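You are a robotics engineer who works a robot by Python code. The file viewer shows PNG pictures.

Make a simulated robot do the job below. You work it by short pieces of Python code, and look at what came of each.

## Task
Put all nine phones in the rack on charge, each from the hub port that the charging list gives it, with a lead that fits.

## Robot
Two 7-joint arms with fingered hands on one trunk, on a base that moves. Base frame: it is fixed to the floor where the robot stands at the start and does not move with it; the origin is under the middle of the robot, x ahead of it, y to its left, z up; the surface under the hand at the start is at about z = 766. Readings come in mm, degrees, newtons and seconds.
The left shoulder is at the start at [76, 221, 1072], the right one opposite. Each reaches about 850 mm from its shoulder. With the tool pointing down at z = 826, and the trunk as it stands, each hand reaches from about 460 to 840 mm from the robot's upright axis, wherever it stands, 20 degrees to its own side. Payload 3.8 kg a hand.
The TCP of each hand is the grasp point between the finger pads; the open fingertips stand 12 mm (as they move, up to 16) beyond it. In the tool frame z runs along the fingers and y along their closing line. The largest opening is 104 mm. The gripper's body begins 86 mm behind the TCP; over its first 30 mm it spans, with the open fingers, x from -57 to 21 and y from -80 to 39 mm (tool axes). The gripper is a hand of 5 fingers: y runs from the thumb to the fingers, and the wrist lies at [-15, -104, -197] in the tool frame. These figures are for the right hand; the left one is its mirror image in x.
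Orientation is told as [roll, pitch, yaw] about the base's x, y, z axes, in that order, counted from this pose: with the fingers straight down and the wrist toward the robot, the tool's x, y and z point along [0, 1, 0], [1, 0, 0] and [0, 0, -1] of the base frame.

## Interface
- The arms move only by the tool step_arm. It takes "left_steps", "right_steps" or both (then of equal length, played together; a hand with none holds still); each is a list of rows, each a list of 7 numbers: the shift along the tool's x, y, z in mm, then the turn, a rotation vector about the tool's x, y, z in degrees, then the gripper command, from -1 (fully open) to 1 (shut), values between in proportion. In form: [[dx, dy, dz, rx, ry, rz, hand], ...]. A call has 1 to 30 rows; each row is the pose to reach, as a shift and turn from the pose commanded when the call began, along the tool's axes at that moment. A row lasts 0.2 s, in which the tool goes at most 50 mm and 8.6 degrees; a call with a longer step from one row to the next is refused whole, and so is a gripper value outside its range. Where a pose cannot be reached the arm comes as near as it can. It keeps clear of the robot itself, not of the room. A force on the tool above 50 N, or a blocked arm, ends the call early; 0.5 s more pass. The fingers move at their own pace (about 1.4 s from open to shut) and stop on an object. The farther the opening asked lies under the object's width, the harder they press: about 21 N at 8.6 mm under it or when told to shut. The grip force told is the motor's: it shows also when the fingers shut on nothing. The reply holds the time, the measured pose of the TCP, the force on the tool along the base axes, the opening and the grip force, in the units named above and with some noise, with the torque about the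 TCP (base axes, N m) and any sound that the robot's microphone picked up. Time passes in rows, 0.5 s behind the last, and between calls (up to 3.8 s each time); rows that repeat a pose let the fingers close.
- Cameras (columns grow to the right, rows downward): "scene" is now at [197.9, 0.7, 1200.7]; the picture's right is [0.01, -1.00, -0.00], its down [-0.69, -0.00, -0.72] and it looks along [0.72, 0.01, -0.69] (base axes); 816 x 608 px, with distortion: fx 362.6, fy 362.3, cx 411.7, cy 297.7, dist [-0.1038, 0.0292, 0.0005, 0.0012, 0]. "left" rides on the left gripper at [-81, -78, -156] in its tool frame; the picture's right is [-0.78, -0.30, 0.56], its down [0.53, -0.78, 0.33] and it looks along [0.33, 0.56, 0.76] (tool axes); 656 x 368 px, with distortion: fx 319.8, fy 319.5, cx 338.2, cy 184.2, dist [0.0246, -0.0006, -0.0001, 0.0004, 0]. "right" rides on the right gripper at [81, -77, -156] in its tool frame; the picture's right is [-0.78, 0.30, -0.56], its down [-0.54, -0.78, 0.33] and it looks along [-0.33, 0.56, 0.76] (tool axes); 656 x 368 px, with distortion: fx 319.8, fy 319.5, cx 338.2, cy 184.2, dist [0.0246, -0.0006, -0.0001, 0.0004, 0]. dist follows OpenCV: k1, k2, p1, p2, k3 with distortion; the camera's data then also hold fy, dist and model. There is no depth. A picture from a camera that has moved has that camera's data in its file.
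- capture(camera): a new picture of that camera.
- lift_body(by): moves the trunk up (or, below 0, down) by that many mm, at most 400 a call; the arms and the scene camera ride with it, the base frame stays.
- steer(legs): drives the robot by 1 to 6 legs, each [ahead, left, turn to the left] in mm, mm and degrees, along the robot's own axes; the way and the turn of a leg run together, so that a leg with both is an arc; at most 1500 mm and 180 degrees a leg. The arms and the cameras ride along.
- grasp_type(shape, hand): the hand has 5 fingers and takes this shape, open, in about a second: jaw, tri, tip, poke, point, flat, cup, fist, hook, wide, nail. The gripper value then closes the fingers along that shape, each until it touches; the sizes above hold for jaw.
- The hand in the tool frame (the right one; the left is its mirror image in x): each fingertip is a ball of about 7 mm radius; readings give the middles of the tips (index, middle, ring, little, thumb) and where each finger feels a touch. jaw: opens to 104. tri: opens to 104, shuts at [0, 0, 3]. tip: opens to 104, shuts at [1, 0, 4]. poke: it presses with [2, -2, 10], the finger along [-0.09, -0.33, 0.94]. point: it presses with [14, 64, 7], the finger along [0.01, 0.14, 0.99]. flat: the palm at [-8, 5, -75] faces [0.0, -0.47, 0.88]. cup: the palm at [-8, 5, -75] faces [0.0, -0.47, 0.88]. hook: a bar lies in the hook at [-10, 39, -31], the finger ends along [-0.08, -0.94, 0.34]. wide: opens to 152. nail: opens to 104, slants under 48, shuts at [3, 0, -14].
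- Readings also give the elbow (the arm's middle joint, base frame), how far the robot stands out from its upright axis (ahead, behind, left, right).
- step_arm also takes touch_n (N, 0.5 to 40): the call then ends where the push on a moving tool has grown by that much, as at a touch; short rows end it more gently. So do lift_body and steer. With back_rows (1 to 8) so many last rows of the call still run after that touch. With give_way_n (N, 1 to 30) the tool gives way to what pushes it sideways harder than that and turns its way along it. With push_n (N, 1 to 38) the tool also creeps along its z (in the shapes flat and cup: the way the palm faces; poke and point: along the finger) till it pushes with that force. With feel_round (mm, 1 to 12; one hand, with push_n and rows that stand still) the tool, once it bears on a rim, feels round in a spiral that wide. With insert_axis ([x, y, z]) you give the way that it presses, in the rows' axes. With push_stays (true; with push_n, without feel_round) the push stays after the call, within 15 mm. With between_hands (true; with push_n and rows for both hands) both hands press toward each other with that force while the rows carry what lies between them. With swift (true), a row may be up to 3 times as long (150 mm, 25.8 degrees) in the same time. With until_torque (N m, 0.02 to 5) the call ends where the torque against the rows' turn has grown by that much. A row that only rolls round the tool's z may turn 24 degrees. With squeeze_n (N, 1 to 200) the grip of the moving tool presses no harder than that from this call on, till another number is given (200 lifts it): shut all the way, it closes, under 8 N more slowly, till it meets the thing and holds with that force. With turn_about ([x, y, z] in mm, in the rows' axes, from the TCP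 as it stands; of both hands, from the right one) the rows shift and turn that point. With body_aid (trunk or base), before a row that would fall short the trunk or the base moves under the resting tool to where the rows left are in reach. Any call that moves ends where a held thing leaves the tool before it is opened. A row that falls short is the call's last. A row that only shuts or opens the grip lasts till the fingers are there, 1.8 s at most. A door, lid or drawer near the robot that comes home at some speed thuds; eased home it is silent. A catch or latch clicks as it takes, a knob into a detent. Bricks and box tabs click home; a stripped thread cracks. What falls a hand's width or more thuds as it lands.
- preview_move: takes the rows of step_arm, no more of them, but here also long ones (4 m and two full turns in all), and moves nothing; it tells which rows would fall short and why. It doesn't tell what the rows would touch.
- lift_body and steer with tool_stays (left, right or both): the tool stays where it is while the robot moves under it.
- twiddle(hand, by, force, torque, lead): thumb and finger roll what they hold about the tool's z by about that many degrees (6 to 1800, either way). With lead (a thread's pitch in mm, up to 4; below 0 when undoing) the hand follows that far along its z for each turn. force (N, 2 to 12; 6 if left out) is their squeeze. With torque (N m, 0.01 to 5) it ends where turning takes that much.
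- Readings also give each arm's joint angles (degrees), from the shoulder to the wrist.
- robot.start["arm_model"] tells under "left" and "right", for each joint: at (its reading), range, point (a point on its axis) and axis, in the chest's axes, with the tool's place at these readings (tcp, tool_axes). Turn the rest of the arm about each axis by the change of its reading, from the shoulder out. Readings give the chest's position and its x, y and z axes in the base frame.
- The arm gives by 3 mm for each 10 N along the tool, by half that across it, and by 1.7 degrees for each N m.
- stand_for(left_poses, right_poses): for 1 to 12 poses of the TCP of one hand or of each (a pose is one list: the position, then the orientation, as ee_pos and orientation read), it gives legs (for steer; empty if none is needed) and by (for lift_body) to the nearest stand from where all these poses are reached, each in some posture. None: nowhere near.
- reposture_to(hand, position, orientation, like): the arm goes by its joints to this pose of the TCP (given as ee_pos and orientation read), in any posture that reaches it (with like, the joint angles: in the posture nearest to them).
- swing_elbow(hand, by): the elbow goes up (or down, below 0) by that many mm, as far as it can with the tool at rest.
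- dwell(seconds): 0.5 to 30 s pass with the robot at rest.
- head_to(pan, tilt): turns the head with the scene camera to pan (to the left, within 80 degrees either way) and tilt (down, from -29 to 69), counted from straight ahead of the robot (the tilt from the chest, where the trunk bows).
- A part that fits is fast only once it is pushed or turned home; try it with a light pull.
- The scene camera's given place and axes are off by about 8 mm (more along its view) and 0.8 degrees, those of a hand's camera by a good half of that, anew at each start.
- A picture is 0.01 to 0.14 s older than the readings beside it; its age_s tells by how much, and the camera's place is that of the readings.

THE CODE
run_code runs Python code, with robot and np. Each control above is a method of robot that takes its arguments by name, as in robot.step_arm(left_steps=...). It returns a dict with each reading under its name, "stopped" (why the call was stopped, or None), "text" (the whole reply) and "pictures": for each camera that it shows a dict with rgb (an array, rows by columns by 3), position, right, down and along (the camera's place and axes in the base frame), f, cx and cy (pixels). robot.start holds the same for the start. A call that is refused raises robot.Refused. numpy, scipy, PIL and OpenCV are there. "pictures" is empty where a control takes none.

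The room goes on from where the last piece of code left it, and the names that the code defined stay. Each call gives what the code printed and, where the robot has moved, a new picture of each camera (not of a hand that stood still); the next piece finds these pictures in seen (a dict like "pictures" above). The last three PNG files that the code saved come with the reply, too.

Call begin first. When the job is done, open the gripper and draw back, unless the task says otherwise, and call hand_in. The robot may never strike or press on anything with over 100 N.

Request:
begin()

```text
The code runs in /workdir/runs/start0.
t: 0.0
left_ee_pos: [481.1, 243.8, 1010.3]
left_orientation: [0.0, 0.1, -0.1]
left_ft_force: [0.1, 0.7, 1.1]
left_wrist_torque: [0.0, 0.05, -0.02]
left_finger_gap: 103.6
left_gripper_force: 0.1
left_shape: jaw
left_fingertips: [[-5.8, 58.2, 3.7], [10.6, 58.5, 3.6], [28.0, 60.6, -0.6], [43.0, 56.7, -18.8], [-0.2, -59.4, 2.6]]
left_joint angles: [61.1, 46.5, -13.1, 127.0, 54.4, -115.0, 38.3]
left_elbow: [249.0, 426.4, 955.1]
right_ee_pos: [526.9, -213.3, 1017.6]
right_orientation: [0.0, 0.1, 0.0]
right_ft_force: [0.4, -0.1, -0.3]
right_wrist_torque: [0.0, 0.02, 0.0]
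right_finger_gap: 103.6
right_gripper_force: 0.1
right_shape: jaw
right_fingertips: [[6.1, 58.7, 3.2], [-11.0, 58.6, 3.9], [-28.2, 59.1, -0.6], [-42.6, 56.9, -18.9], [-0.3, -59.3, 1.8]]
right_joint angles: [86.4, 55.8, -44.9, 116.9, -115.7, 99.1, -132.5]
right_elbow: [252.9, -450.4, 1039.0]
trunk travel left (down, up): [-159.0, 298.0]
robot x, y, heading: [1.9, -0.4, 0.2]
stands out: [604.0, 332.0, 508.0, 529.0]
chest position: [36.8, -0.4, 1081.6]
chest axes: [[0.9732, 0.0, -0.2299], [0.0, 1.0, 0.0], [0.2299, 0.0, 0.9732]]
head pan, tilt: [0.4, 30.7]
at 0 s; pictures: scene, right, left
```

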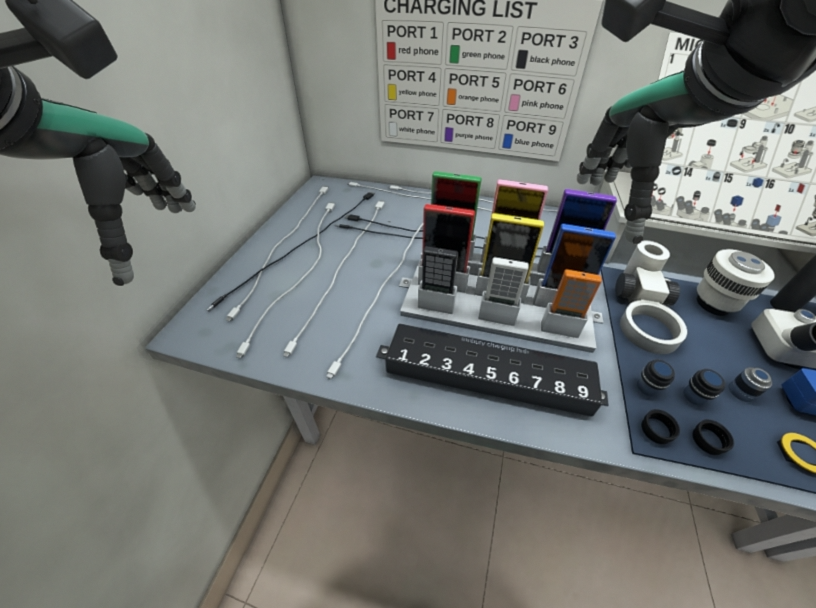

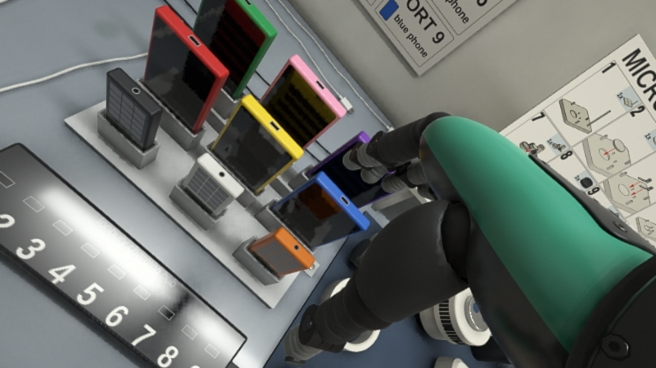

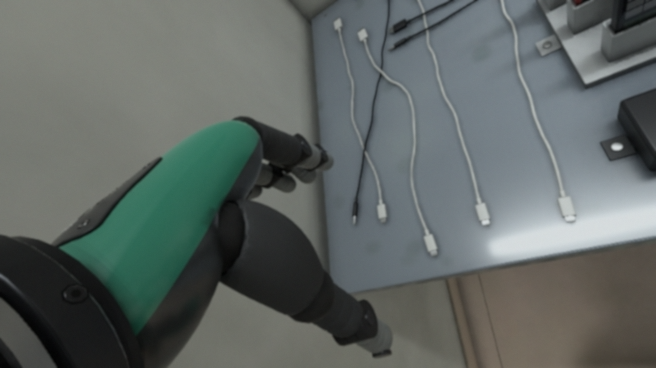

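```python
import cv2, time, json
from PIL import Image
print(robot.start.keys())
for k,v in robot.start.items():
    if k not in('pictures','text'): print(k, v)
for c,p in robot.start['pictures'].items():
    print(c,{k:v for k,v in p.items() if k!='rgb'})
def save(name,img,box=None,s=3):
    if box is not None:
        x0,y0,x1,y1=box; img=img[y0:y1,x0:x1]
    img=cv2.resize(img,None,fx=s,fy=s,interpolation=cv2.INTER_CUBIC)
    Image.fromarray(img).save(name)
P=robot.start['pictures']
save('a.png',P['scene']['rgb'],(190,150,640,430),3)
save('b.png',P['right']['rgb'],(0,0,420,368),3)
save('c.png',P['left']['rgb'],(280,0,656,300),3)
print([m for m in dir(robot) if not m.startswith('_')])
```

```text
dict_keys(['stopped', 'text', 't', 'left_ee_pos', 'left_orientation', 'left_ft_force', 'left_wrist_torque', 'left_finger_gap', 'left_gripper_force', 'left_shape', 'left_fingertips', 'left_joint angles', 'left_elbow', 'right_ee_pos', 'right_orientation', 'right_ft_force', 'right_wrist_torque', 'right_finger_gap', 'right_gripper_force', 'right_shape', 'right_fingertips', 'right_joint angles', 'right_elbow', 'trunk travel left (down, up)', 'robot x, y, heading', 'stands out', 'chest position', 'chest axes', 'head pan, tilt', 'pictures', 'arm_model'])
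stopped None
t 0.0
left_ee_pos [481.1, 243.8, 1010.3]
left_orientation [0.0, 0.1, -0.1]
left_ft_force [0.1, 0.7, 1.1]
left_wrist_torque [0.0, 0.05, -0.02]
left_finger_gap 103.6
left_gripper_force 0.1
left_shape jaw
left_fingertips [[-5.8, 58.2, 3.7], [10.6, 58.5, 3.6], [28.0, 60.6, -0.6], [43.0, 56.7, -18.8], [-0.2, -59.4, 2.6]]
left_joint angles [61.1, 46.5, -13.1, 127.0, 54.4, -115.0, 38.3]
left_elbow [249.0, 426.4, 955.1]
right_ee_pos [526.9, -213.3, 1017.6]
right_orientation [0.0, 0.1, 0.0]
right_ft_force [0.4, -0.1, -0.3]
right_wrist_torque [0.0, 0.02, 0.0]
right_finger_gap 103.6
right_gripper_force 0.1
right_shape jaw
right_fingertips [[6.1, 58.7, 3.2], [-11.0, 58.6, 3.9], [-28.2, 59.1, -0.6], [-42.6, 56.9, -18.9], [-0.3, -59.3, 1.8]]
right_joint angles [86.4, 55.8, -44.9, 116.9, -115.7, 99.1, -132.5]
right_elbow [252.9, -450.4, 1039.0]
trunk travel left (down, up) [-159.0, 298.0]
robot x, y, heading [1.9, -0.4, 0.2]
stands out [604.0, 332.0, 508.0, 529.0]
chest position [36.8, -0.4, 1081.6]
chest axes [[0.9732, 0.0, -0.2299], [0.0, 1.0, 0.0], [0.2299, 0.0, 0.9732]]
head pan, tilt [0.4, 30.7]
arm_model {'left': {'at': [61.07, 46.5, -13.13, 126.96, 54.36, -115.03, 38.26], 'range': [[-66.0, 170.0], [-23.0, 147.0], [-147.0, 147.0], [2.0, 144.0], [-164.0, 164.0], [-115.0, 115.0], [-172.0, 172.0]], 'point': [[39.6, 152.1, 0.2], [39.6, 221.1, 0.2], [92.4, 284.6, -29.0], [233.8, 428.3, -74.1], [272.5, 383.8, 17.6], [301.3, 258.6, 199.9], [343.6, 258.6, 164.8]], 'axis': [[0.0, -1.0, 0.0], [0.4834, 0.0, 0.8754], [-0.6026, -0.7254, 0.3328], [0.5086, -0.6704, -0.5403], [-0.1291, 0.5611, -0.8176], [-0.3955, -0.7853, -0.4764], [-0.7693, -0.0001, 0.6389]], 'slides': [False, False, False, False, False, False, False], 'tcp': [448.3, 243.7, 32.0], 'tool_axes': [[-0.0001, 1.0, 0.0],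 [0.9732, 0.0001, 0.2299], [0.2299, 0.0, -0.9732]]}, 'right': {'at': [86.45, 55.75, -44.89, 116.85, -115.74, 99.11, -132.53], 'range': [[-66.0, 170.0], [-23.0, 147.0], [-147.0, 147.0], [2.0, 144.0], [-164.0, 164.0], [-115.0, 115.0], [-172.0, 172.0]], 'point': [[39.6, -152.1, 0.2], [39.6, -221.1, 0.2], [88.8, -293.5, -2.8], [222.2, -450.8, 9.9], [277.3, -390.9, 82.4], [345.3, -228.6, 219.5], [387.6, -228.6, 184.3]], 'axis': [[0.0, -1.0, 0.0], [-0.0617, 0.0, -0.9981], [0.5617, -0.8266, -0.0347], [-0.541, -0.3987, 0.7405], [0.3048, 0.7277, 0.6145], [-0.4711, 0.6759, -0.5668], [0.7691, 0.0, -0.6392]], 'slides': [False, False, False, False, False, False, False], 'tcp': [492.3, -213.6, 51.5], 'tool_axes': [[-0.0001, 1.0, -0.0001], [0.9733, 0.0002, 0.2296], [0.2296, -0.0001, -0.9733]]}}
scene {'position': array([1.9790e+02, 7.0000e-01, 1.2007e+03]), 'right': array([ 0.0075, -1.    , -0.0018]), 'down': array([-0.6945, -0.004 , -0.7195]), 'along': array([ 0.7195,  0.0067, -0.6945]), 'f': 362.6, 'cx': 411.7, 'cy': 297.7, 'fy': 362.3, 'dist': array([-0.1038,  0.0292,  0.0005,  0.0012,  0.    ]), 'model': 'radial', 'age_s': 0.134}
right {'position': array([ 451.4, -131.6, 1172.8]), 'right': array([ 0.2964, -0.7765,  0.5561]), 'down': array([-0.7773, -0.5345, -0.3321]), 'along': array([ 0.555 , -0.3338, -0.7619]), 'f': 319.8, 'cx': 338.2, 'cy': 184.2, 'fy': 319.5, 'dist': array([ 0.0246, -0.0006, -0.0001,  0.0004,  0.    ]), 'model': 'radial', 'age_s': 0.109}
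left {'position': array([ 403.7,  162.2, 1164.2]), 'right': array([-0.296 , -0.7767, -0.556 ]), 'down': array([-0.7777,  0.534 , -0.332 ]), 'along': array([ 0.5547,  0.334 , -0.762 ]), 'f': 319.8, 'cx': 338.2, 'cy': 184.2, 'fy': 319.5, 'dist': array([ 0.0246, -0.0006, -0.0001,  0.0004,  0.    ]), 'model': 'radial', 'age_s': 0.12}
['Refused', 'start']
at 0 s; pictures: a.png, b.png, c.png
```

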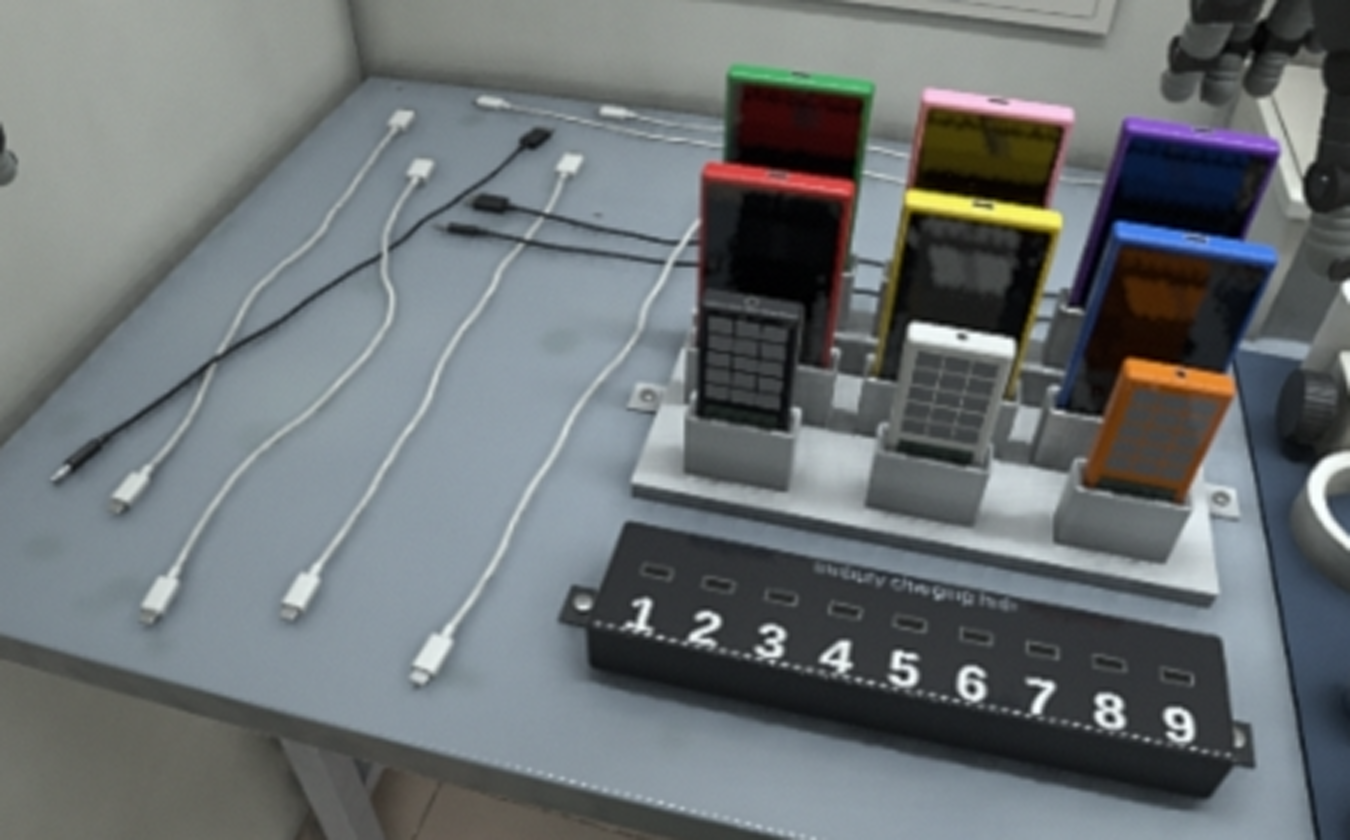

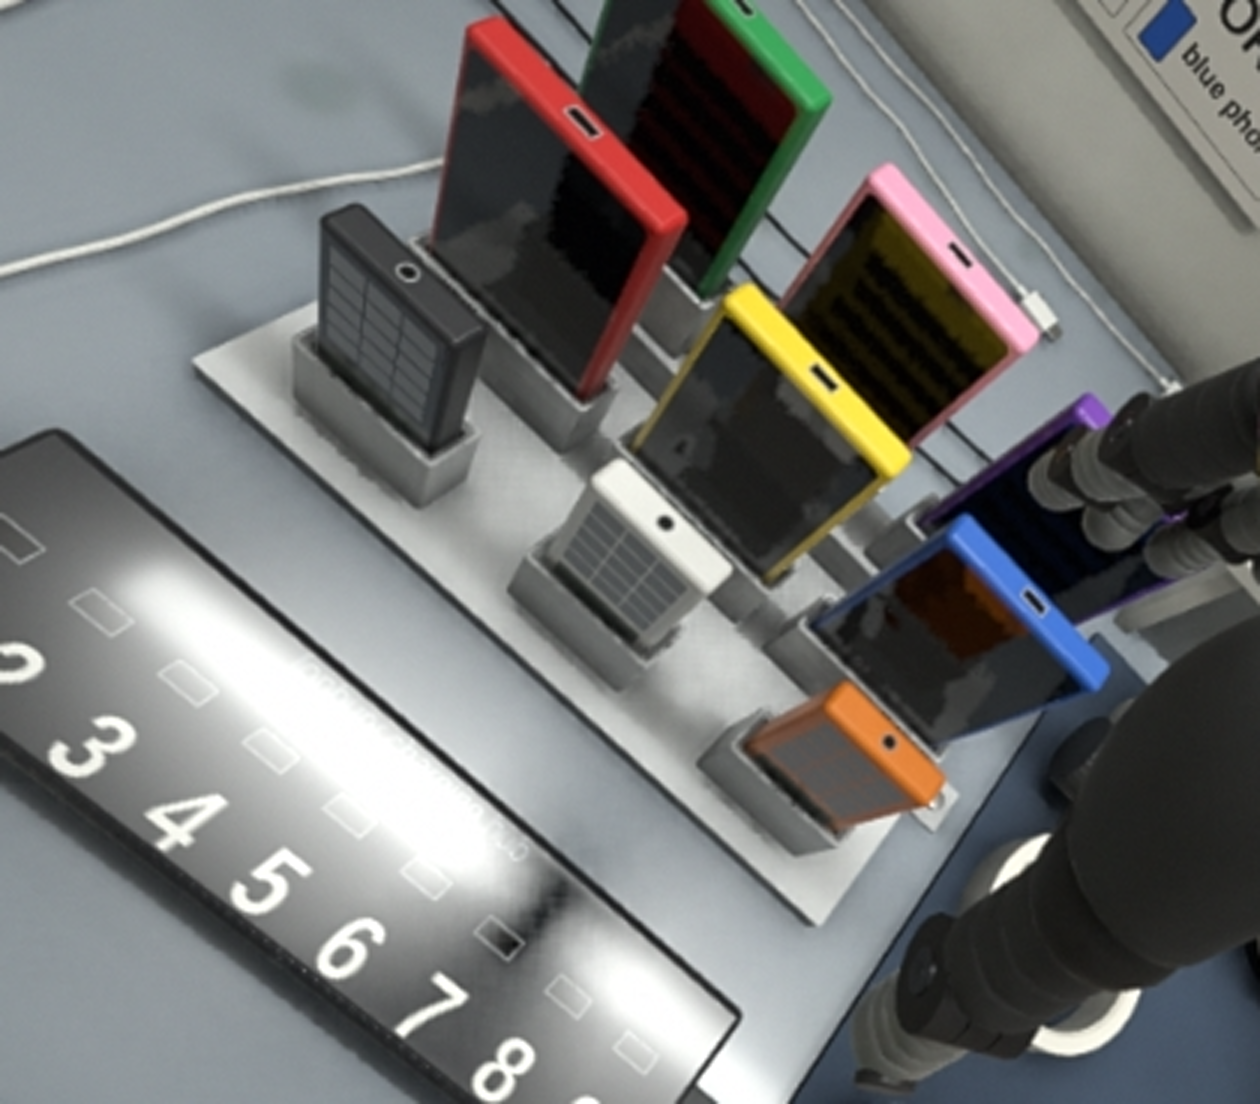

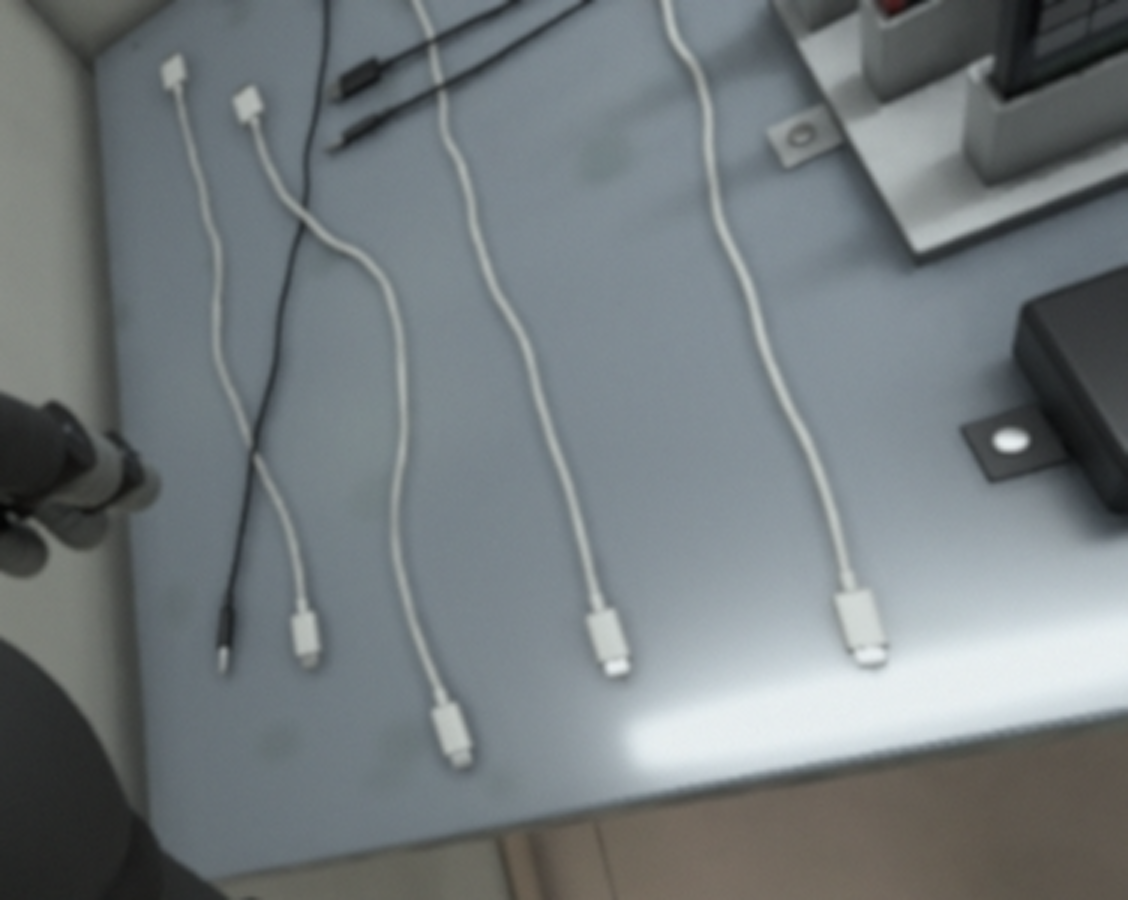

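```python
lib = r'''
import numpy as np, cv2, time
from PIL import Image, ImageDraw
from scipy.spatial.transform import Rotation as Rot
from scipy.optimize import least_squares
np.set_printoptions(precision=2, suppress=True, linewidth=160)
R0=np.array([[0,1,0],[1,0,0],[0,0,-1.]]).T
def o2R(o): return Rot.from_euler('xyz',o,degrees=True).as_matrix()@R0
def R2o(R): return Rot.from_matrix(R@R0.T).as_euler('xyz',degrees=True)
def rv(v): return Rot.from_rotvec(np.radians(np.array(v,float))).as_matrix()
def Rz(a): return rv([0,0,a])
def Ry(a): return rv([0,a,0])
def Rx(a): return rv([a,0,0])
def unit(v): v=np.array(v,float); return v/np.linalg.norm(v)
def Kof(p): return np.array([[p['f'],0,p['cx']],[0,p.get('fy',p['f']),p['cy']],[0,0,1.]])
def camR(p):
    M=np.array([p['right'],p['down'],p['along']],float).T
    U,S,Vt=np.linalg.svd(M); return U@Vt
def proj(p,X):
    X=np.array(X,float); one=X.ndim==1; X=np.atleast_2d(X)
    c=(X-p['position'])@camR(p)
    x=c[:,0]/c[:,2]; y=c[:,1]/c[:,2]
    k1,k2,p1,p2,k3=p['dist']; r2=x*x+y*y; g=1+k1*r2+k2*r2*r2+k3*r2**3
    xd=x*g+2*p1*x*y+p2*(r2+2*x*x); yd=y*g+p1*(r2+2*y*y)+2*p2*x*y
    uv=np.c_[p['f']*xd+p['cx'],p.get('fy',p['f'])*yd+p['cy']]
    return uv[0] if one else uv
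def ray(p,uv):
    uv=np.array(uv,float).reshape(-1,1,2)
    n=cv2.undistortPointsIter(uv,Kof(p),np.array(p['dist'],float),None,None,(3,50,1e-9)).reshape(-1,2)
    d=np.c_[n,np.ones(len(n))]@camR(p).T
    d/=np.linalg.norm(d,axis=1)[:,None]
    return d[0] if len(d)==1 else d
def onz(p,uv,z):
    d=np.atleast_2d(ray(p,uv)); t=(z-p['position'][2])/d[:,2]
    X=p['position']+d*t[:,None]
    return X[0] if len(X)==1 else X
def tri(obs):
    A=np.zeros((3,3)); b=np.zeros(3)
    for p,uv in obs:
        d=ray(p,uv); M=np.eye(3)-np.outer(d,d); A+=M; b+=M@p['position']
    X=np.linalg.solve(A,b)
    return X,[float(np.linalg.norm(proj(p,X)-np.array(uv))) for p,uv in obs]
def save(name,img,box=None,s=3):
    if box is not None:
        x0,y0,x1,y1=[int(b) for b in box]; img=img[max(y0,0):y1,max(x0,0):x1]
    if s!=1: img=cv2.resize(img,None,fx=s,fy=s,interpolation=cv2.INTER_CUBIC)
    Image.fromarray(img).save(name)
def ortho(p,x0,x1,y0,y1,z,s=2.0,grid=50):
    # top view: up = +x, left = +y
    xs=x1-(np.arange(int((x1-x0)*s))+.5)/s; ys=y1-(np.arange(int((y1-y0)*s))+.5)/s
    X,Y=np.meshgrid(xs,ys,indexing='ij')
    W=np.c_[X.ravel(),Y.ravel(),np.full(X.size,z)]
    uv=proj(p,W).reshape(X.shape+(2,)).astype(np.float32)
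    c=((W-p['position'])@camR(p)).reshape(X.shape+(3,))
    bad=(c[...,2]<=0)|(np.hypot(c[...,0],c[...,1])>1.7*c[...,2]); uv[bad]=-10
    im=cv2.remap(p['rgb'],uv[...,0],uv[...,1],cv2.INTER_CUBIC)
    if grid:
        for x in np.arange(np.ceil(x0/grid)*grid,x1,grid):
            r=int((x1-x)*s); cv2.line(im,(0,r),(8,r),(255,255,0),1); cv2.putText(im,'%d'%x,(10,r+4),0,0.4,(255,255,0),1)
            for y in np.arange(np.ceil(y0/grid)*grid,y1,grid):
                cc=int((y1-y)*s); cv2.drawMarker(im,(cc,r),(255,255,0),0,5,1)
        for y in np.arange(np.ceil(y0/grid)*grid,y1,grid):
            cc=int((y1-y)*s); cv2.line(im,(cc,0),(cc,8),(255,255,0),1); cv2.putText(im,'%d'%y,(cc-12,20),0,0.4,(255,255,0),1)
    return im
'''
open('lib.py','w').write(lib); exec(lib)
P=robot.start['pictures']
save('a.png',ortho(P['scene'],350,1150,-400,450,766,1.4),s=1)
print(o2R([0,0,0]))
for n,uv in dict(red=((190+778/3,150+176/3),(583/3,122/3)),yel=((190+984/3,150+204/3),(823/3,377/3)),blue=((190+1197/3,150+238/3),(1034/3,600/3)),pink=((190+998/3,150+100/3),(960/3,254/3)),black=((190+751/3,150+302/3),(407/3,271/3)),white=((190+962/3,150+336/3),(665/3,523/3)),orange=((190+1181/3,150+373/3),(889/3,741/3)),p2=((190+718/3,150+584/3),(101/3,612/3)),p9=((190+1177/3,150+676/3),(635/3,1050/3))).items():
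    print(n,tri([(P['scene'],uv[0]),(P['right'],uv[1])]))
```

```text
[[ 0.  1.  0.]
 [ 1.  0.  0.]
 [ 0.  0. -1.]]
red (array([682.21, -54.47, 917.53]), [2.2877704903924854, 4.307573585826933])
yel (array([ 651.18, -153.17,  922.03]), [2.9328597149011473, 4.520003414172857])
blue (array([ 620.7 , -248.05,  926.31]), [3.38693946187041, 4.454329843240295])
pink (array([ 710.26, -168.46,  946.99]), [3.0354334289130067, 4.7603093547171715])
black (array([624.93, -39.95, 881.3 ]), [2.335344432647704, 4.291043017730049])
white (array([ 596.17, -138.61,  884.35]), [3.016978865629073, 4.53602873900334])
orange (array([ 567.91, -234.11,  888.22]), [3.3612565315119265, 4.372911924545588])
p2 (array([520.34, -24.07, 794.19]), [2.428093999451829, 4.150849076351849])
p9 (array([ 465.58, -227.19,  798.91]), [2.762905606491408, 3.4350522414171287])
at 0 s; pictures: a.png
```

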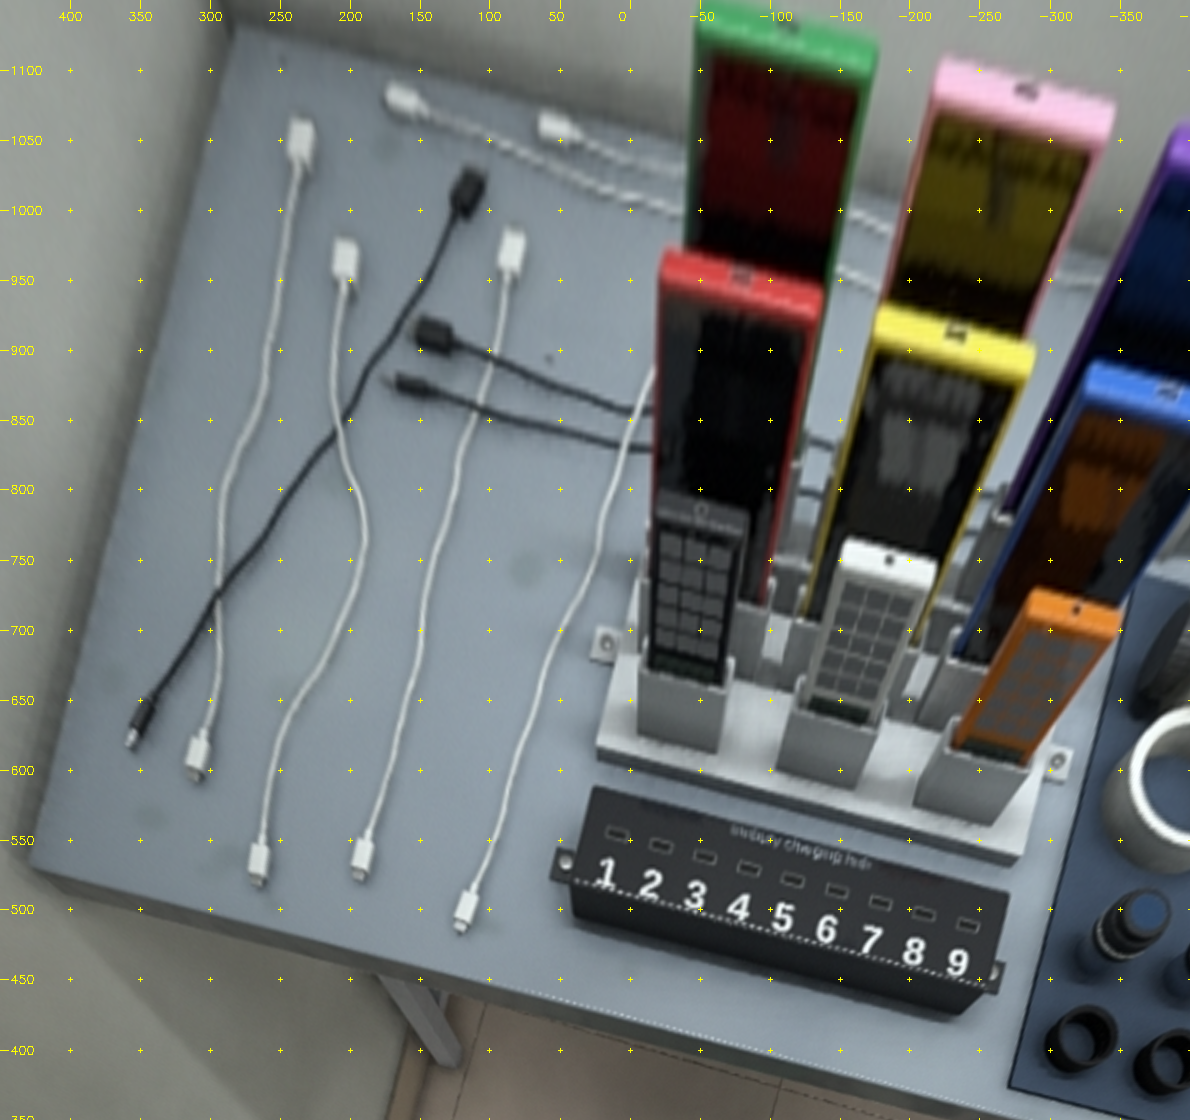

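```python
lib2 = r'''
S={'last':None,'grip':{'left':-1.0,'right':-1.0}}
def upd(r):
    if 'left_ee_pos' in r: S['last']=r
    return r
def pose(h,r=None):
    r=r or S['last']; return np.array(r[h+'_ee_pos'],float), o2R(r[h+'_orientation'])
def brief(h,r=None):
    r=r or S['last']
    keys=[k for k in r if k.startswith(h+'_') and k[len(h)+1:] not in('ee_pos','orientation','ft_force','finger_gap','gripper_force','joint angles','elbow','fingertips','shape','wrist_torque')]
    print(h[0].upper(),'t',r['t'],'p',r[h+'_ee_pos'],'o',r[h+'_orientation'],'F',r[h+'_ft_force'],'gap',r[h+'_finger_gap'],'gf',r[h+'_gripper_force'],{k:r[k] for k in keys} or '', ('STOP '+str(r['stopped'])) if r.get('stopped') else '')
'''
open('lib2.py','w').write(lib2); exec(lib2)
L=[]
for i in range(5):
    r=upd(robot.dwell(seconds=0.5)); L.append(r['right_ee_pos']+r['right_orientation']+r['right_ft_force']+r['robot x, y, heading'])
print(np.array(L)); print(r['text'])
ims=[]
for sh in ['tip','nail']:
    r=upd(robot.grasp_type(shape=sh,hand='right')); print(sh,r['right_fingertips'],r['right_finger_gap'])
    for g in [0,0.4,0.6,0.75,0.9]:
        r=upd(robot.step_arm(right_steps=[[0,0,0,0,0,0,g]])); print(g,r['right_fingertips'],r['right_finger_gap'],r['t'],list(r['pictures'].keys()))
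        if g==0.75:
            a=robot.capture(camera='right')['pictures']['right']['rgb']; b=robot.capture(camera='scene')['pictures']['scene']['rgb']
            ims.append(np.hstack([a,b[0:368,500:816]]))
save('a.png',np.vstack(ims),s=1.4)
```

```text
[[ 526.9 -213.3 1017.7    0.     0.1    0.    -0.3   -1.1   -0.1    1.9   -0.4    0.2]
 [ 526.9 -213.3 1017.7    0.     0.1    0.     0.    -0.2    0.2    1.9   -0.4    0.2]
 [ 526.9 -213.3 1017.7    0.     0.1    0.    -0.1   -0.4    0.2    1.9   -0.4    0.2]
 [ 526.9 -213.3 1017.7    0.     0.1    0.     0.    -0.6    0.4    1.9   -0.4    0.2]
 [ 526.9 -213.3 1017.7    0.     0.1    0.    -0.3   -0.5    0.3    1.9   -0.4    0.2]]
t: 2.5
left_ee_pos: [481.0, 243.8, 1010.3]
left_orientation: [0.0, 0.1, -0.1]
left_ft_force: [0.1, -0.3, 0.6]
left_mean force: [0.35, 0.35, -0.1]
left_wrist_torque: [0.0, 0.0, -0.02]
left_finger_gap: 103.6
left_gripper_force: 0.1
left_shape: jaw
left_fingertips: [[-5.8, 58.2, 3.7], [10.6, 58.5, 3.6], [28.0, 60.6, -0.6], [43.0, 56.7, -18.8], [-0.2, -59.4, 2.6]]
left_joint angles: [61.1, 46.5, -13.1, 127.0, 54.4, -115.0, 38.3]
left_elbow: [249.0, 426.4, 955.1]
right_ee_pos: [526.9, -213.3, 1017.7]
right_orientation: [0.0, 0.1, 0.0]
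right_ft_force: [-0.3, -0.5, 0.3]
right_mean force: [0.06, -0.14, 0.2]
right_wrist_torque: [0.01, 0.01, 0.0]
right_finger_gap: 103.6
right_gripper_force: 0.0
right_shape: jaw
right_fingertips: [[6.1, 58.7, 3.2], [-11.0, 58.6, 3.9], [-28.2, 59.1, -0.6], [-42.6, 56.9, -18.9], [-0.3, -59.3, 1.8]]
right_joint angles: [86.4, 55.8, -44.9, 116.9, -115.7, 99.1, -132.5]
right_elbow: [252.9, -450.4, 1039.0]
trunk travel left (down, up): [-159.0, 298.0]
robot x, y, heading: [1.9, -0.4, 0.2]
stands out: [604.0, 332.0, 508.0, 529.0]
chest position: [36.8, -0.4, 1081.6]
chest axes: [[0.9732, 0.0, -0.2299], [0.0, 1.0, 0.0], [0.2299, 0.0, 0.9732]]
head pan, tilt: [0.4, 30.7]
tip [[0.1, 57.9, 2.2], [-8.5, -3.5, -45.9], [-25.4, -7.4, -52.6], [-35.7, -8.8, -56.1], [-0.3, -59.3, 1.8]] 98.0
0 [[-0.5, 33.5, 3.7], [-9.3, -4.3, -47.1], [-25.0, -6.8, -55.4], [-35.8, -8.2, -62.5], [0.0, -32.9, 3.2]] 49.1 5.7 []
0.4 [[1.2, 21.0, 3.7], [-9.3, -4.3, -47.1], [-25.0, -6.8, -55.4], [-35.8, -8.2, -62.5], [0.6, -22.6, 2.0]] 33.3 7.0 []
0.6 [[-1.0, 15.4, 3.1], [-9.3, -4.3, -47.1], [-25.0, -6.8, -55.4], [-35.8, -8.2, -62.5], [0.2, -17.1, 3.0]] 19.1 8.3 []
0.75 [[-0.8, 12.8, 3.9], [-9.3, -4.3, -47.1], [-25.1, -6.3, -56.0], [-37.1, -8.3, -62.1], [-0.4, -13.8, 3.3]] 10.3 9.7 []
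0.9 [[0.5, 10.0, 3.9], [-9.3, -4.3, -47.1], [-24.8, -7.0, -55.1], [-37.1, -8.3, -62.1], [-0.1, -11.2, 2.5]] 4.6 10.3 []
nail [[0.3, 58.8, 1.4], [-9.9, -3.6, -46.5], [-24.8, -7.0, -55.1], [-37.1, -8.3, -62.1], [-0.1, -58.3, 1.8]] 97.3
0 [[-0.1, 31.2, -11.1], [-9.0, -4.0, -47.3], [-24.4, -7.1, -55.6], [-36.5, -8.4, -63.0], [0.1, -31.8, -11.6]] 52.2 13.2 []
0.4 [[2.1, 22.0, -13.7], [-9.4, -4.4, -48.1], [-25.1, -6.4, -54.5], [-35.9, -7.7, -62.4], [1.8, -23.2, -15.4]] 30.1 14.8 []
0.6 [[3.5, 18.1, -13.9], [-9.4, -4.4, -48.1], [-25.4, -7.2, -55.4], [-35.9, -7.7, -62.4], [2.1, -16.9, -15.4]] 20.9 15.9 []
0.75 [[2.0, 12.6, -13.5], [-8.8, -4.3, -48.0], [-23.9, -6.1, -53.8], [-36.4, -8.4, -62.1], [3.5, -13.5, -15.1]] 11.6 17.1 []
0.9 [[4.5, 9.7, -13.9], [-8.8, -4.3, -48.0], [-24.9, -6.7, -56.4], [-36.4, -7.8, -62.0], [2.6, -10.8, -16.5]] 5.5 18.4 []
at 18 s; pictures: scene, right, a.png
```

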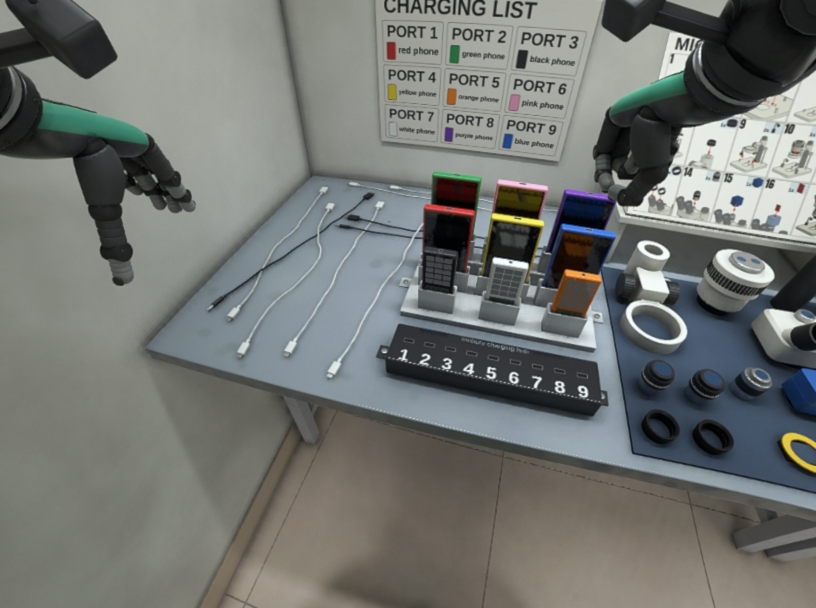

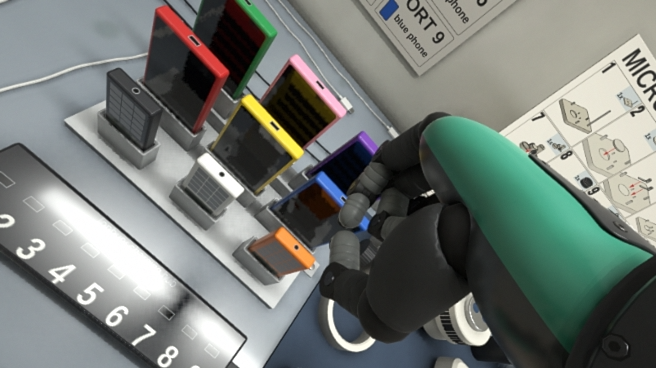

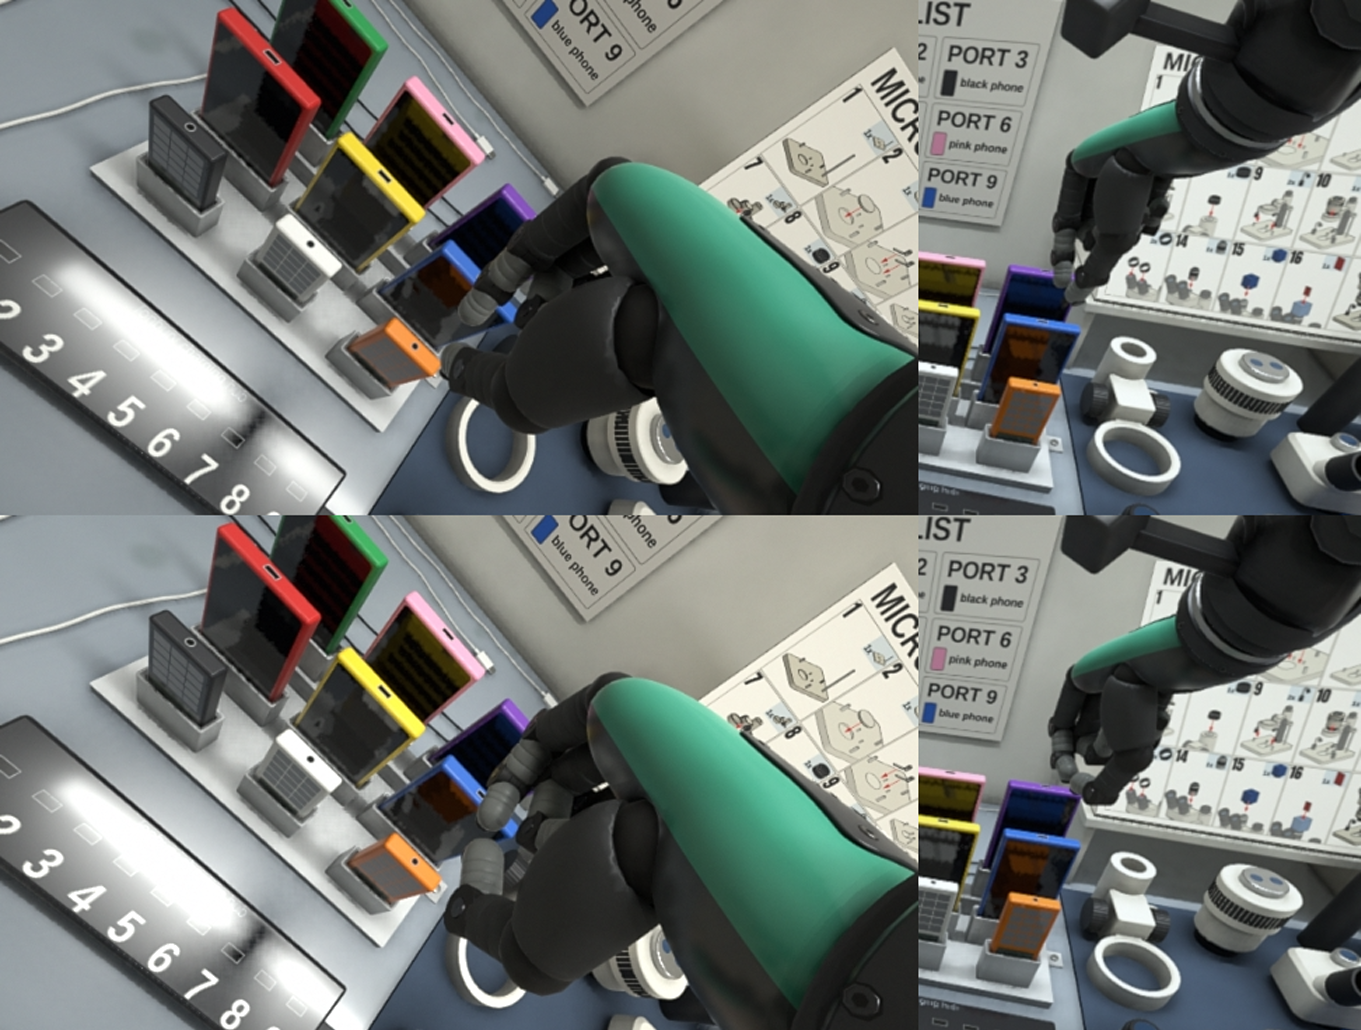

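```python
lib3 = r'''
import pickle, os
PICS={}
AM=robot.start['arm_model']
def chest(r=None):
    r=r or S['last']; M=np.array(r['chest axes'],float).T
    U,_,Vt=np.linalg.svd(M); return np.array(r['chest position'],float),U@Vt
def fk_c(h,q):
    m=AM[h]; R=np.eye(3); t=np.zeros(3); pts=[]; axs=[]
    for i in range(7):
        a=unit(m['axis'][i]); p=np.array(m['point'][i],float)
        pts.append(R@p+t); axs.append(R@a)
        Ri=Rot.from_rotvec(a*np.radians(q[i]-m['at'][i])).as_matrix()
        t=R@(p-Ri@p)+t; R=R@Ri
    return R@np.array(m['tcp'])+t, R@np.array(m['tool_axes']).T, np.array(pts), np.array(axs)
def fk(h,q,ch=None):
    cp,cR=ch or chest(); p,R,pts,axs=fk_c(h,q)
    return cR@p+cp,cR@R,pts@cR.T+cp
def ik(h,p,R,q0,ch=None,it=60,margin=2):
    cp,cR=ch or chest(); pt=cR.T@(np.array(p,float)-cp); Rt=cR.T@R
    rg=np.array(AM[h]['range']); lo=rg[:,0]+margin; hi=rg[:,1]-margin
    q=np.clip(np.array(q0,float),lo,hi)
    for k in range(it):
        pp,RR,pts,axs=fk_c(h,q)
        e=np.r_[pt-pp,200*Rot.from_matrix(Rt@RR.T).as_rotvec()]
        if np.linalg.norm(e)<0.3: break
        J=np.vstack([np.cross(axs,pp-pts).T,200*axs.T])
        free=np.ones(7,bool)
        for _ in range(3):
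            Jf=J*free
            dq=np.degrees(Jf.T@np.linalg.solve(Jf@Jf.T+100*np.eye(6),e))
            bad=((q<=lo)&(dq<0))|((q>=hi)&(dq>0))
            if not bad.any(): break
            free&=~bad
        m=np.abs(dq).max()
        if m>20: dq*=20/m
        q=np.clip(q+dq,lo,hi)
    return q,float(np.linalg.norm(e))
def rows_to(h,p,R,g,v=30,w=6,n=None,start=None,ease=True):
    p0,Rc=start or pose(h)
    dp=Rc.T@(np.array(p,float)-p0); dr=np.degrees(Rot.from_matrix(Rc.T@R).as_rotvec())
    if n is None: n=max(1,int(np.ceil(np.linalg.norm(dp)/v)),int(np.ceil(np.linalg.norm(dr)/w)))
    return [[float(x) for x in np.r_[dp*(i+1)/n,dr*(i+1)/n,g]] for i in range(n)]
def mv(h,p=None,R=None,g=None,v=30,w=6,hold=1,q=False,**kw):
    p0,Rc=pose(h)
    p=p0 if p is None else np.array(p,float); R=Rc if R is None else R
    if g is None: g=S['grip'][h]
    S['grip'][h]=g
    while True:
        rows=rows_to(h,p,R,g,v,w); last=len(rows)+hold<=30
        rows=rows+[rows[-1]]*hold if last else rows[:min(28,len(rows)-1)]
        r=upd(robot.step_arm(**{h+'_steps':rows},**kw))
        if last or r['stopped']: break
        if np.linalg.norm(pose(h)[0]-p0)<0.5 and Rot.from_matrix(Rc.T@pose(h)[1]).magnitude()<0.01: break
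        p0,Rc=pose(h)
    pe,Re=pose(h); e=np.linalg.norm(pe-p); ea=np.degrees(Rot.from_matrix(Re.T@R).magnitude())
    r['err']=(e,ea)
    if not q or r['stopped'] or e>3 or ea>2: brief(h,r); 
    if (e>3 or ea>2): print('   err %.1f mm %.1f deg'%(e,ea))
    return r
def prev(h,p,R):
    rows=rows_to(h,p,R,S['grip'][h],60,12)
    return robot.preview_move(**{h+'_steps':rows[:30]})['text']
def cap(cam,name=None):
    r=robot.capture(camera=cam); p=dict(r['pictures'][cam]); p['cam']=cam
    if cam!='scene': p['tp'],p['tR']=pose(cam,r if 'left_ee_pos' in r else None)
    p['rd']={k:v for k,v in (r if 'left_ee_pos' in r else S['last']).items() if k not in('pictures','text')}
    if name: PICS[name]=p
    return p
CAMT={'right':(np.array([81,-77,-156.]),np.array([[-0.78,0.30,-0.56],[-0.54,-0.78,0.33],[-0.33,0.56,0.76]]).T)}
for _h in ['left','right']:
    _p=robot.start['pictures'][_h]; _tp,_tR=pose(_h,robot.start)
    CAMT[_h]=(_tR.T@(_p['position']-_tp),_tR.T@camR(_p))
PHI=-14.5
def TW(u,v,z): return Rz(PHI)@np.array([u,v,z],float)
def WT(X): return np.array(X,float)@Rz(PHI)
'''
open('lib3.py','w').write(lib3); exec(lib3)
S['grip']['right']=0.9
for h in ['left','right']:
    p,R,pts=fk(h,S['last'][h+'_joint angles']); print(p,R2o(R),pts[3],pts[5]); print(CAMT[h])
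r=robot.capture(camera='right'); print(r.keys(), r['text'])
print(prev('right',[600,-150,1030],o2R([0,0,0])))
print(prev('right',[600,100,900],o2R([0,0,0])))
print(prev('right',[850,100,900],o2R([0,0,0])))
for n,X in dict(red=[682,-54,917],blue=[620.7,-248,926],p2=[520,-24,794],p9=[465.6,-227,799],cornerFL=[530,430,766],cornerBL=[1130,285,766]).items(): print(n,WT(X))
```

```text
[ 480.39  243.07 1010.11] [-0.05 -0.08 -0.02] [247.36 427.91 955.83] [ 375.66  258.19 1207.15]
(array([ -81.73,  -77.53, -153.76]), array([[-0.78,  0.53,  0.34],
       [-0.29, -0.78,  0.56],
       [ 0.56,  0.33,  0.76]]))
[ 527.46 -214.04 1018.07] [-0.    0.08  0.01] [ 255.11 -451.36 1040.05] [ 423.23 -229.05 1215.47]
(array([  81.7 ,  -75.77, -155.07]), array([[-0.78, -0.53, -0.33],
       [ 0.3 , -0.78,  0.56],
       [-0.56,  0.33,  0.76]]))
dict_keys(['stopped', 'text', 'taken', 'pictures']) taken
every row is in reach
right fingertips at the last pose, as now bent (base frame): [[610.0, -146.0, 1045.0], [597.0, -159.0, 1079.0], [594.0, -175.0, 1087.0], [593.0, -186.0, 1093.0], [591.0, -147.0, 1047.0]]
every row is in reach
right fingertips at the last pose, as now bent (base frame): [[610.0, 104.0, 915.0], [597.0, 91.0, 949.0], [594.0, 75.0, 957.0], [593.0, 64.0, 963.0], [591.0, 103.0, 917.0]]
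right hand would fall short: row 6, 7, 8 (row 6: the arm is stretched; short by 14.0 mm and 0.0 degrees; no clear posture reaches the last pose from here; it does with the base 200.0 mm ahead and 0.0 to the left; with body_aid the robot looks for a place from which the rows are in reach)
right fingertips at the last pose, as now bent (base frame): [[860.0, 104.0, 915.0], [847.0, 91.0, 949.0], [844.0, 75.0, 957.0], [843.0, 64.0, 963.0], [841.0, 103.0, 917.0]]
red [673.8  118.48 917.  ]
blue [663.02 -84.69 926.  ]
p2 [509.45 106.96 794.  ]
p9 [ 507.61 -103.19  799.  ]
cornerFL [405.45 549.   766.  ]
cornerBL [1022.65  558.85  766.  ]
at 18 s; pictures: scene
```

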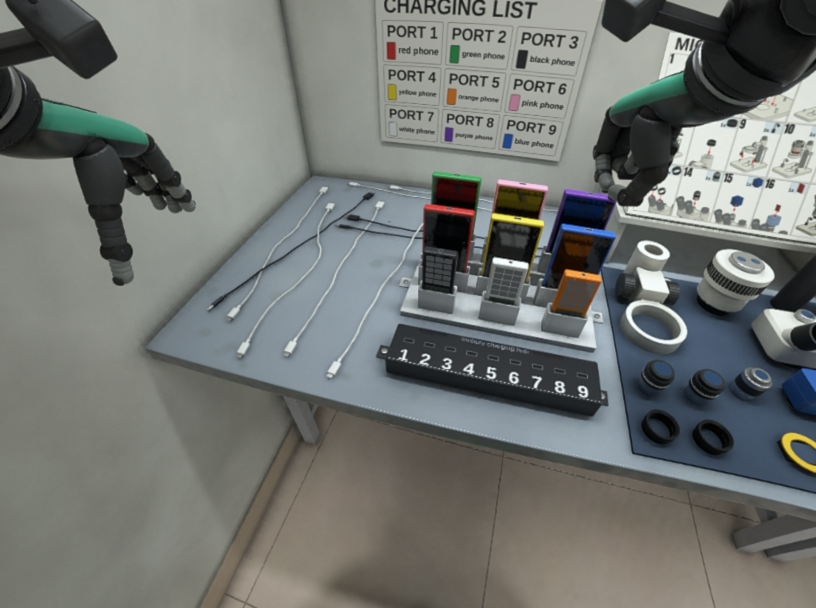

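```python
p=robot.start['pictures']['scene']
for uv in [(300,443),(214,605),(255,530)]: print(WT(onz(p,uv,0)))
for uv in [(147,349),(313,176),(816,497),(400,400)]: print(WT(onz(p,uv,766)))
ims=[]
for pan,tilt in [(60,35),(0,69),(-50,35),(-14,5)]:
    upd(robot.head_to(pan=pan,tilt=tilt)); ims.append(cap('scene','h%d_%d'%(pan,tilt))['rgb'])
save('a.png',np.vstack([np.hstack(ims[:2]),np.hstack(ims[2:])]),s=1)
upd(robot.head_to(pan=-10,tilt=30));
```

```text
[599.92 558.84   0.  ]
[121.07 579.15   0.  ]
[313.56 567.48   0.  ]
[406.04 542.7  766.  ]
[1020.9   551.91  766.  ]
[ 424.11 -372.91  766.  ]
[430.9  131.22 766.  ]
at 26 s; pictures: scene, a.png
```

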